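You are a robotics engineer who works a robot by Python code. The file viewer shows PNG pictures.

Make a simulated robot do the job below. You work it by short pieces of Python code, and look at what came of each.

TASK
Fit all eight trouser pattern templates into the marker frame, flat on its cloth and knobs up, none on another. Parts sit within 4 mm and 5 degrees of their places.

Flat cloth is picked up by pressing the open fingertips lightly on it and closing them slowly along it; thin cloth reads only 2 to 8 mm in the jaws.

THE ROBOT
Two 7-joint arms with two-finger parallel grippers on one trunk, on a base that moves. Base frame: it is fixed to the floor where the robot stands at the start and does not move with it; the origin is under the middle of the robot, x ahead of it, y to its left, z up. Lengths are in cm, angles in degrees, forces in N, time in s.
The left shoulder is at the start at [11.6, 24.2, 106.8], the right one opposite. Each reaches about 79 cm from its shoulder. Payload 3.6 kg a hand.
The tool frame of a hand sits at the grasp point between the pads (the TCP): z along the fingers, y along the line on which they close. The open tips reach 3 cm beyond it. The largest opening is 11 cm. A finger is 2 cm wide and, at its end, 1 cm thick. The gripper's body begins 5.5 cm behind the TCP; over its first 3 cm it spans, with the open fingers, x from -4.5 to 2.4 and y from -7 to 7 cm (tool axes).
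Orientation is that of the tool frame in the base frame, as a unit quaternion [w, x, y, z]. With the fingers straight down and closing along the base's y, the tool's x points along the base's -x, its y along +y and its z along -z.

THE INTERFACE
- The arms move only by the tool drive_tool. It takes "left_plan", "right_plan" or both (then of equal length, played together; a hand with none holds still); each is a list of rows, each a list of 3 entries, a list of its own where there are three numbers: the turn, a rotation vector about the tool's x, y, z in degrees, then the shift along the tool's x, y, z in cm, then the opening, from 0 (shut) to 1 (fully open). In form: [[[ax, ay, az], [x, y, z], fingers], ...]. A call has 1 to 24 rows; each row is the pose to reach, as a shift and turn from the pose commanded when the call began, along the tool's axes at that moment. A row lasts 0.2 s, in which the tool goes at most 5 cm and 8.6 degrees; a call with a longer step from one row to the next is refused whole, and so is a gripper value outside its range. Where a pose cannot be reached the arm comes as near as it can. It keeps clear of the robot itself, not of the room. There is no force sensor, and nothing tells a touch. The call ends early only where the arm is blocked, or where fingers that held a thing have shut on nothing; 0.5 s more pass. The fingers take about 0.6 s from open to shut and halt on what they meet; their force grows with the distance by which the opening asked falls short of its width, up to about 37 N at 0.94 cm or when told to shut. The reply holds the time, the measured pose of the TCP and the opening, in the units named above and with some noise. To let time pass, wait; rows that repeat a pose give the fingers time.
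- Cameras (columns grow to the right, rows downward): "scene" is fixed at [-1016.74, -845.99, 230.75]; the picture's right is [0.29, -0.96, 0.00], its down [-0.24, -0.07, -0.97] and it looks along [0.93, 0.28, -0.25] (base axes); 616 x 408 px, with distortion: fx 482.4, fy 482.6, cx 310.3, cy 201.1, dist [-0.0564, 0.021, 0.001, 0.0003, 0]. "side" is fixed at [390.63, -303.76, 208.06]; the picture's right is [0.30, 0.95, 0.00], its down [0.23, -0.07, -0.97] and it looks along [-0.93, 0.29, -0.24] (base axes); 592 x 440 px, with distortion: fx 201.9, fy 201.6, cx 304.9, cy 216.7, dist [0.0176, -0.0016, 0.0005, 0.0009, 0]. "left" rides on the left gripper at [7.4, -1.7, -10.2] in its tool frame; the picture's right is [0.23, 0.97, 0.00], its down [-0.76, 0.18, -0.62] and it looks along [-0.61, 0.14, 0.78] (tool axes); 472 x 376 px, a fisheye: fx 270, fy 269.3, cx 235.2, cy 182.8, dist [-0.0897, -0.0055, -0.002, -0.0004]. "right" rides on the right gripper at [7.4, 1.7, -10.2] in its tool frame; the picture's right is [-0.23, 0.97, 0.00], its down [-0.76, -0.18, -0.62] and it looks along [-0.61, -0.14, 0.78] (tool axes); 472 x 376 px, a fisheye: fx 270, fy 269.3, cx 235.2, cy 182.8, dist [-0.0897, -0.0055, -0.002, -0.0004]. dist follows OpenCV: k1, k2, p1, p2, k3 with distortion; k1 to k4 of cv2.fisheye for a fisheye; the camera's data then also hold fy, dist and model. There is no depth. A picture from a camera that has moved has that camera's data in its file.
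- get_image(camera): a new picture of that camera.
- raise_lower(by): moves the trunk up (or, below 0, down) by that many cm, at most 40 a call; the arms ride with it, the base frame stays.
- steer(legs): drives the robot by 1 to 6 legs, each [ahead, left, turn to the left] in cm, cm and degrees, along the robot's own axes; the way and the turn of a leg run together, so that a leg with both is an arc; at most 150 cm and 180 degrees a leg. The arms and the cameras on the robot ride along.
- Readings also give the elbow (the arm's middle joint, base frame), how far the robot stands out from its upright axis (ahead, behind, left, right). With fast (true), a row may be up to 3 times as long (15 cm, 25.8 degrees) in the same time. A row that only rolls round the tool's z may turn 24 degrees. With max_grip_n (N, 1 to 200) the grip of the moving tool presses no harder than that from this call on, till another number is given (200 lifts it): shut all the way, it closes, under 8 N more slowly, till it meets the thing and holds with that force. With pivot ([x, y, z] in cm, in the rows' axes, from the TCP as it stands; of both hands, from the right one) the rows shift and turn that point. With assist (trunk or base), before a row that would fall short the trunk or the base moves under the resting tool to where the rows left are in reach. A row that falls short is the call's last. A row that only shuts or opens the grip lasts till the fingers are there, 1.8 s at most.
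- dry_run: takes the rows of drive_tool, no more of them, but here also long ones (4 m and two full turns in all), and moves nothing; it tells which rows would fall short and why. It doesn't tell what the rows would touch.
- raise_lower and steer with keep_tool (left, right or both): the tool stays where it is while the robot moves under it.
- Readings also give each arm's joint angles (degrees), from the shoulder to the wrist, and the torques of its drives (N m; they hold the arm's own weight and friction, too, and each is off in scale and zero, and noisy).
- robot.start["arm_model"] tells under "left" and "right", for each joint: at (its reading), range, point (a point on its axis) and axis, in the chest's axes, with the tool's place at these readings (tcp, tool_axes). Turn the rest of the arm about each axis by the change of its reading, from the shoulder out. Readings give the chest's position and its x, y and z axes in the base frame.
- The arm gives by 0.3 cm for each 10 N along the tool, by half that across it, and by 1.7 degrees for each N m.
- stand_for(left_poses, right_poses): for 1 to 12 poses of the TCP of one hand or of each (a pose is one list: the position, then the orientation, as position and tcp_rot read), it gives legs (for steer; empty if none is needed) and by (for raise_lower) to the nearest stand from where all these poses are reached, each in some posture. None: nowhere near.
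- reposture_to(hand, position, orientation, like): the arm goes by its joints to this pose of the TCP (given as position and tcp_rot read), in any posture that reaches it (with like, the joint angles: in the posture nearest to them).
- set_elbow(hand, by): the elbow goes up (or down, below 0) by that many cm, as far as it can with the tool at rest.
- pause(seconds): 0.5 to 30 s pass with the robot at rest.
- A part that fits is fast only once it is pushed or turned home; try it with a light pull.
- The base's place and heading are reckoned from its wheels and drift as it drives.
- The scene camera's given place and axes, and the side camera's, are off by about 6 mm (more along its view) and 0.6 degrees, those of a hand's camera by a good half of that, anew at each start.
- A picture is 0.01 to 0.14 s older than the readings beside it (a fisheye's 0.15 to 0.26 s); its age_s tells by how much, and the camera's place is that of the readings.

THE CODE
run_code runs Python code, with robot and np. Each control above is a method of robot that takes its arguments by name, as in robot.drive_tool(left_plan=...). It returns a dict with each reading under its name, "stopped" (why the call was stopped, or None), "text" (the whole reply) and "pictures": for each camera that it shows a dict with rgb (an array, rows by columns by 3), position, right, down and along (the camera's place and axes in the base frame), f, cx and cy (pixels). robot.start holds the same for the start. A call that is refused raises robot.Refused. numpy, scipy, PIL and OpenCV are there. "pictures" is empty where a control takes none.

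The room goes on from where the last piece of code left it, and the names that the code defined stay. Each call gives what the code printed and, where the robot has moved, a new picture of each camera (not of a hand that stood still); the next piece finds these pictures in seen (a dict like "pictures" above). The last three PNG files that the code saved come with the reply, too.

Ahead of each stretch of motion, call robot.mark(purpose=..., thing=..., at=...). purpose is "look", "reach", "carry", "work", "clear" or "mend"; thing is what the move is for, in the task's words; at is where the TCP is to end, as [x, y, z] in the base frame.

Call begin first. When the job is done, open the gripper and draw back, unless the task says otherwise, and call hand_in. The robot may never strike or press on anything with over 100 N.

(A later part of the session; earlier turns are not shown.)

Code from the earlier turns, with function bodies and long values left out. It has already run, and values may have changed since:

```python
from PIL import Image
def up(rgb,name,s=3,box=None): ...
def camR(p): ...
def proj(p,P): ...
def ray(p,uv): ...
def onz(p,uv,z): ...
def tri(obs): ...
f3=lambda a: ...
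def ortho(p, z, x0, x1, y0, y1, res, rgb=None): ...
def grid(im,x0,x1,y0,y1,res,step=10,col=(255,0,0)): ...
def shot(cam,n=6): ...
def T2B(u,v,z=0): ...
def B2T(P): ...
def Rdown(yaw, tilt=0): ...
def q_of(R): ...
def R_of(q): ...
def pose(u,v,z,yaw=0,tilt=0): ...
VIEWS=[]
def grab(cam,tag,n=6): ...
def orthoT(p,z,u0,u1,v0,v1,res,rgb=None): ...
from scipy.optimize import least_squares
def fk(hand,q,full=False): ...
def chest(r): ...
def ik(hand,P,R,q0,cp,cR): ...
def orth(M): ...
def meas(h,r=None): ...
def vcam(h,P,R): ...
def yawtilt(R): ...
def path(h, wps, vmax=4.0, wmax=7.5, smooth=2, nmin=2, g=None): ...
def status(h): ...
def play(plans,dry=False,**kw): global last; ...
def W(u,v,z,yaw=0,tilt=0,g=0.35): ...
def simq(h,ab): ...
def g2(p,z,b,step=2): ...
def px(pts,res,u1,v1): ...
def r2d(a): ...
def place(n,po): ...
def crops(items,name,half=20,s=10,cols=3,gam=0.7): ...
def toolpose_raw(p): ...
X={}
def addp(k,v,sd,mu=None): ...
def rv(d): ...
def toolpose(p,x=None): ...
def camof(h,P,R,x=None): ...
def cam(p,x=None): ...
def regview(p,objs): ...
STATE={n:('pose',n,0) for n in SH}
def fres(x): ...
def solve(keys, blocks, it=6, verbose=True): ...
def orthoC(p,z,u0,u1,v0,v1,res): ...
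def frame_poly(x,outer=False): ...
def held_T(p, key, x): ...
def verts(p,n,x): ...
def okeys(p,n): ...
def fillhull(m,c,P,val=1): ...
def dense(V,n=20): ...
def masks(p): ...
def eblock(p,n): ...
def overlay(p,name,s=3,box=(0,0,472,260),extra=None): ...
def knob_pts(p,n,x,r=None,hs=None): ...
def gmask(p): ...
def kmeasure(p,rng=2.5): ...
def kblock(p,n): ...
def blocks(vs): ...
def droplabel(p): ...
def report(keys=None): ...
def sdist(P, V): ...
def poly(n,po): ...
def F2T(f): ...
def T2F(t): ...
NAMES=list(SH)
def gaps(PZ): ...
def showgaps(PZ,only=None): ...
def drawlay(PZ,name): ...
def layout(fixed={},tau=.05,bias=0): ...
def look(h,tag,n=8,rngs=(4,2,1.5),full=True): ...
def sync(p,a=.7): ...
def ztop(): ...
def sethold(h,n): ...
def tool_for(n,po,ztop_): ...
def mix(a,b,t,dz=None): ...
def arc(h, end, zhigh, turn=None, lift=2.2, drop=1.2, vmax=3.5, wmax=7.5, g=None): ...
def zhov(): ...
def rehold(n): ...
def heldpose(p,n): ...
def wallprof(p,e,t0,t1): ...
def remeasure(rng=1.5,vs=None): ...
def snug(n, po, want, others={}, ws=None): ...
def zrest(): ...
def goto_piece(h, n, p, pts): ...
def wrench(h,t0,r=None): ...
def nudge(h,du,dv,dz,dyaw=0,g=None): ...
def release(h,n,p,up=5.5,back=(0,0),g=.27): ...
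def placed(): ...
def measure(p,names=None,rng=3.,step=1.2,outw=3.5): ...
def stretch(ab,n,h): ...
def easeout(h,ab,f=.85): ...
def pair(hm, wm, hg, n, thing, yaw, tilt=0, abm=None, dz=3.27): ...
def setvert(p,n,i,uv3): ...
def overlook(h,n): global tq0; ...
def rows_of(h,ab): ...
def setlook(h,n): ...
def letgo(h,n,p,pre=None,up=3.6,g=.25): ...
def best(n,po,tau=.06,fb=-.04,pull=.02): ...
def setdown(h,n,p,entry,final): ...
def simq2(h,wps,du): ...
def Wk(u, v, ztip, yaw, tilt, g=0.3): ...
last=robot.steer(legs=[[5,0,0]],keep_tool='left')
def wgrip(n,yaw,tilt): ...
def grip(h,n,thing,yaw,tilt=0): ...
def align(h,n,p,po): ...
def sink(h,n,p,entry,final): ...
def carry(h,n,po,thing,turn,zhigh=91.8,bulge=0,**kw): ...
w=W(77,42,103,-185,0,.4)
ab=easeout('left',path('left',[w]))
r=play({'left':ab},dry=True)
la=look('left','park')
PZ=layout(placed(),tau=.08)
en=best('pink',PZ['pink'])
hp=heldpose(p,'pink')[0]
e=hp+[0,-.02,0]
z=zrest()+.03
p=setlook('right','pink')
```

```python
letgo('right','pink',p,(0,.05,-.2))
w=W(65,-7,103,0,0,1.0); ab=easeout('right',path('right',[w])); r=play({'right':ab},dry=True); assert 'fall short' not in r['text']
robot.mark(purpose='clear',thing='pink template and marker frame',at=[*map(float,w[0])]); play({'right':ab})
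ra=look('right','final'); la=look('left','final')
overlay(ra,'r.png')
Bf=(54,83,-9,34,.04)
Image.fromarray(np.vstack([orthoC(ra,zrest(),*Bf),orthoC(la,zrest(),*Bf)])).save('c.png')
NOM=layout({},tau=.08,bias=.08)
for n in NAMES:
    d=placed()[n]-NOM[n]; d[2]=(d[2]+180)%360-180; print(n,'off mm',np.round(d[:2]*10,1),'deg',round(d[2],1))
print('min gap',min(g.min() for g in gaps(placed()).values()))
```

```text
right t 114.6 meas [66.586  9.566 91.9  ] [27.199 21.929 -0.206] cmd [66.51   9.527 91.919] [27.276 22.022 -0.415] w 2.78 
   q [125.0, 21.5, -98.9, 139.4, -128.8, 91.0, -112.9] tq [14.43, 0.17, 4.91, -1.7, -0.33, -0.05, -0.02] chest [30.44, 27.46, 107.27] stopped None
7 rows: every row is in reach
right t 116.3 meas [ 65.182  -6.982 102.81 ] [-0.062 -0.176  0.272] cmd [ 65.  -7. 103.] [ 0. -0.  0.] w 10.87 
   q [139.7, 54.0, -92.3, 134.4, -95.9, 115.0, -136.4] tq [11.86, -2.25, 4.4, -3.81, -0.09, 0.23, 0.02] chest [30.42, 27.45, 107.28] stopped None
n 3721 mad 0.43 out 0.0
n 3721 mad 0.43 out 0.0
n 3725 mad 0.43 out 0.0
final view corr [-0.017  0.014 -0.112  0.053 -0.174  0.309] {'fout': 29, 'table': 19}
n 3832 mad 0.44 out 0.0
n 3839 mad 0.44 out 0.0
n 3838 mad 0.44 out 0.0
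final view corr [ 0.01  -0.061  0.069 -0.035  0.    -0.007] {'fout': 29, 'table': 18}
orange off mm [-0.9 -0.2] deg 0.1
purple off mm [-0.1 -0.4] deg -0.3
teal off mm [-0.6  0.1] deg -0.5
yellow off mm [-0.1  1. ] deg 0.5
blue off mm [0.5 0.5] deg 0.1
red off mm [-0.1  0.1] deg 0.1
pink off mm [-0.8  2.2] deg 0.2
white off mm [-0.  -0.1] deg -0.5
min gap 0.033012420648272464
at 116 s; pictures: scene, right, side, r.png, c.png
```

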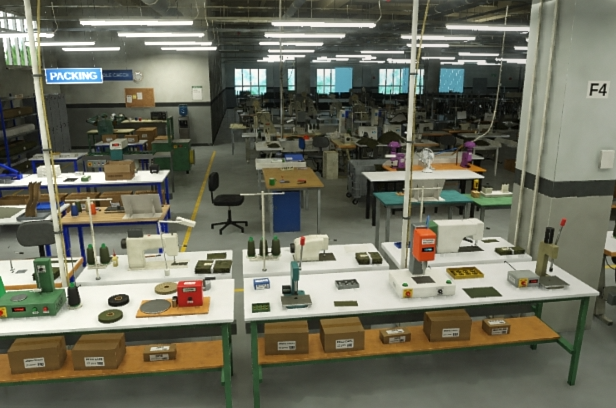

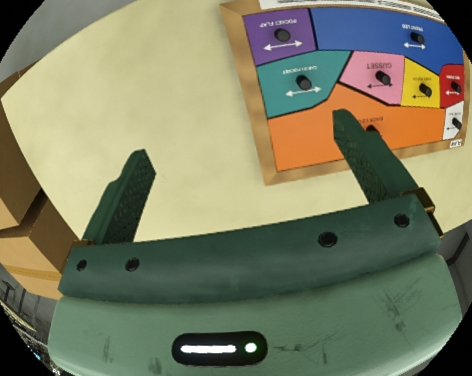

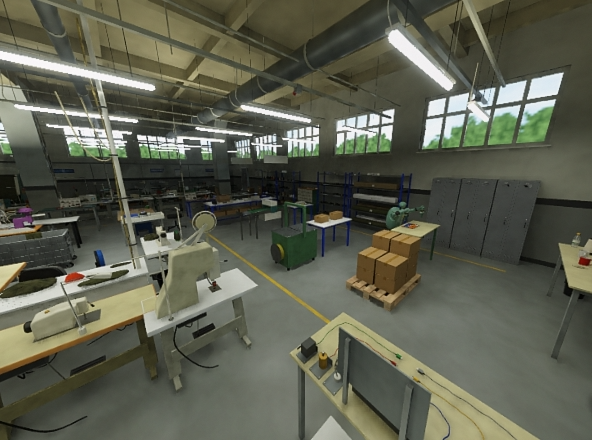

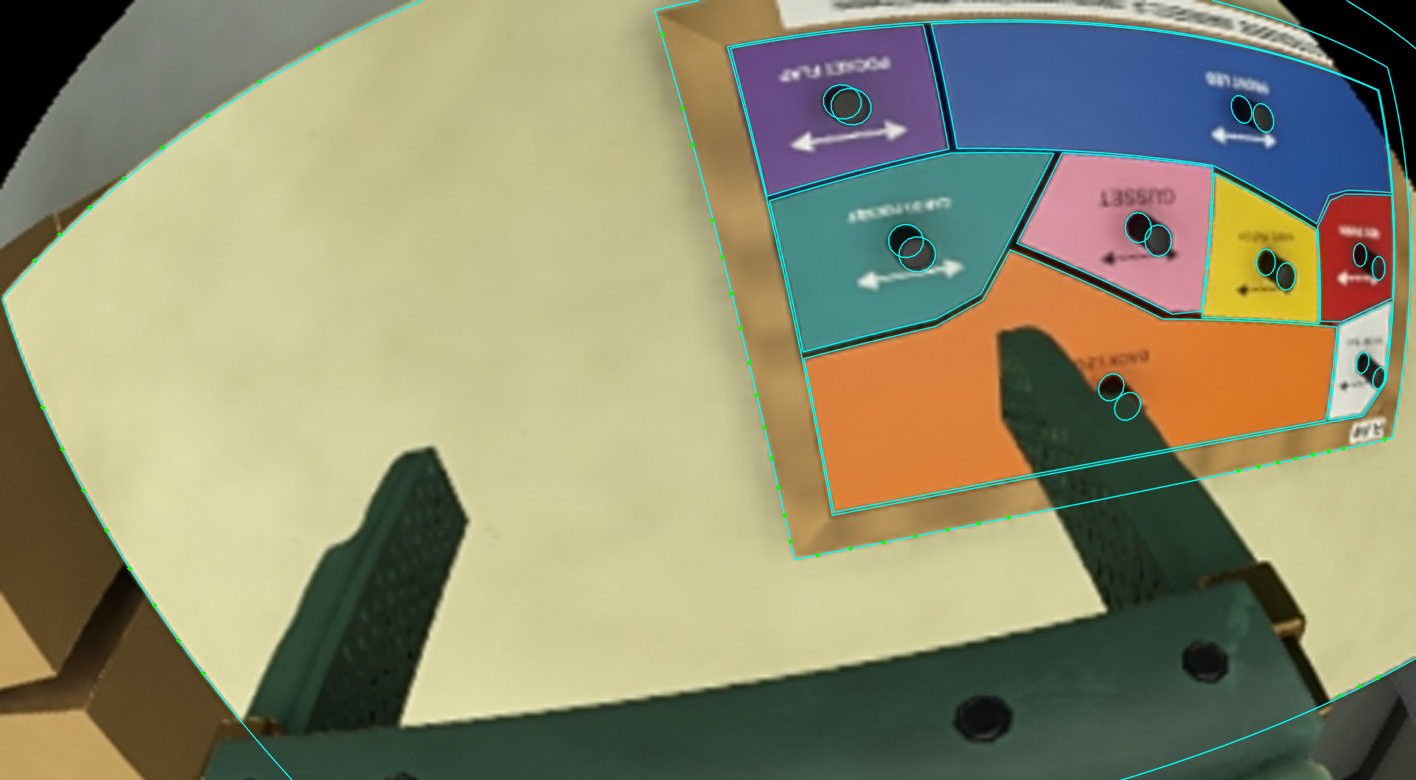

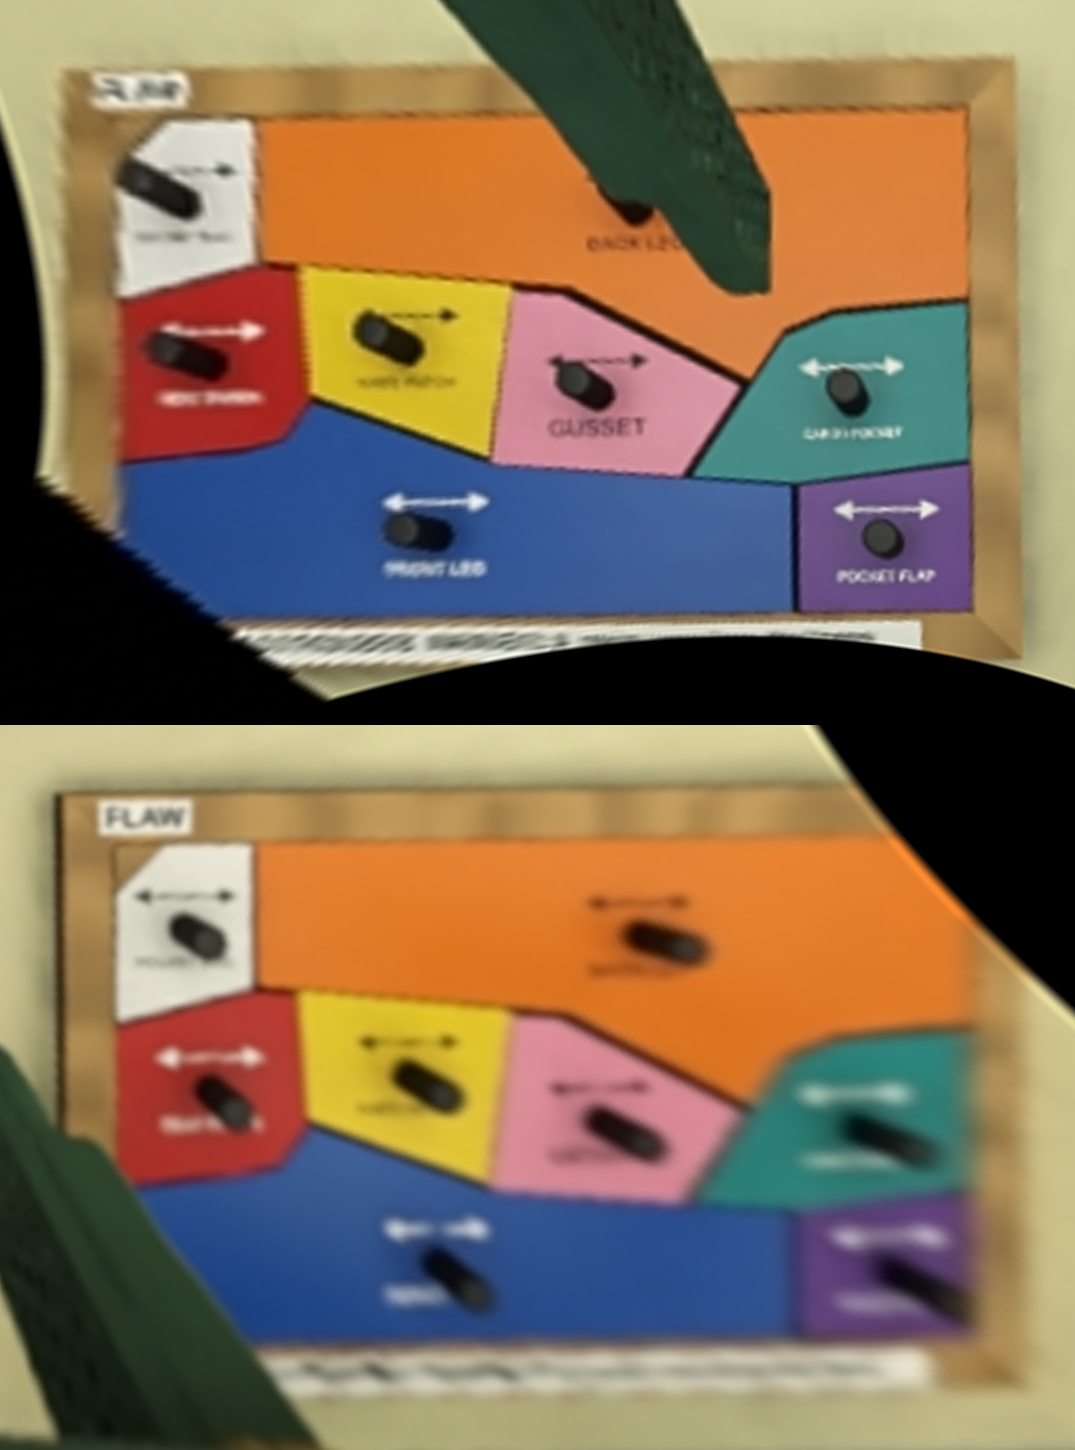

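```python
PL=placed(); G0=gaps({n:PL[n] for n in NAMES}); sel={k:g<.6 for k,g in G0.items()}
for wf in (.5,1.):
    def f(z):
        G=gaps({n:z[3*i:3*i+3] for i,n in enumerate(NAMES)})
        return np.concatenate([G[k][sel[k]]-(z[-1]*wf+.04 if k[1]=='frame' else z[-1]) for k in G])
    s=least_squares(f,np.r_[np.concatenate([PL[n] for n in NAMES]),.2],loss='soft_l1',f_scale=.04)
    print('wall factor',wf,'gap',round(s.x[-1],3),{n:(round(10*np.linalg.norm((PL[n]-s.x[3*i:3*i+3])[:2]),1),round((PL[n]-s.x[3*i:3*i+3])[2],1)) for i,n in enumerate(NAMES)})
for n in NAMES:
    vs=[q for q in VIEWS if q['objs'].get(n)==STATE[n] and n in q['K']]
    def f(z):
        x=dict(X); x[STATE[n]]=np.r_[z[:2],X[STATE[n]][2]]; x['cl']=z[2:]
        return np.concatenate([kblock(q,n)[0](x) for q in vs])
    s=least_squares(f,np.r_[X[STATE[n]][:2],X['cl']]); print(n,len(vs),'height off mm',round(10*(s.x[2]-X['cl'][0]),1))
print(last['left_gripper_width'],last['right_gripper_width'])
```

```text
wall factor 0.5 gap 0.163 {'orange': (np.float64(0.9), np.float64(0.2)), 'purple': (np.float64(1.0), np.float64(-0.0)), 'teal': (np.float64(0.5), np.float64(0.2)), 'yellow': (np.float64(1.5), np.float64(0.5)), 'blue': (np.float64(1.0), np.float64(0.2)), 'red': (np.float64(1.1), np.float64(0.4)), 'pink': (np.float64(2.1), np.float64(0.6)), 'white': (np.float64(0.2), np.float64(-0.1))}
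wall factor 1.0 gap 0.124 {'orange': (np.float64(1.3), np.float64(0.1)), 'purple': (np.float64(1.4), np.float64(-0.1)), 'teal': (np.float64(0.9), np.float64(0.1)), 'yellow': (np.float64(1.7), np.float64(0.5)), 'blue': (np.float64(1.4), np.float64(0.2)), 'red': (np.float64(1.4), np.float64(0.3)), 'pink': (np.float64(1.9), np.float64(0.6)), 'white': (np.float64(0.6), np.float64(-0.2))}
orange 7 height off mm 0.0
purple 8 height off mm 0.0
teal 3 height off mm -0.0
yellow 5 height off mm -0.2
blue 14 height off mm 0.0
red 6 height off mm -0.0
pink 2 height off mm 0.4
white 9 height off mm 0.2
4.26 10.87
at 116 s; pictures: none, as the robot has not moved
```

Request:
hand_in()

```text
Handed in.
```

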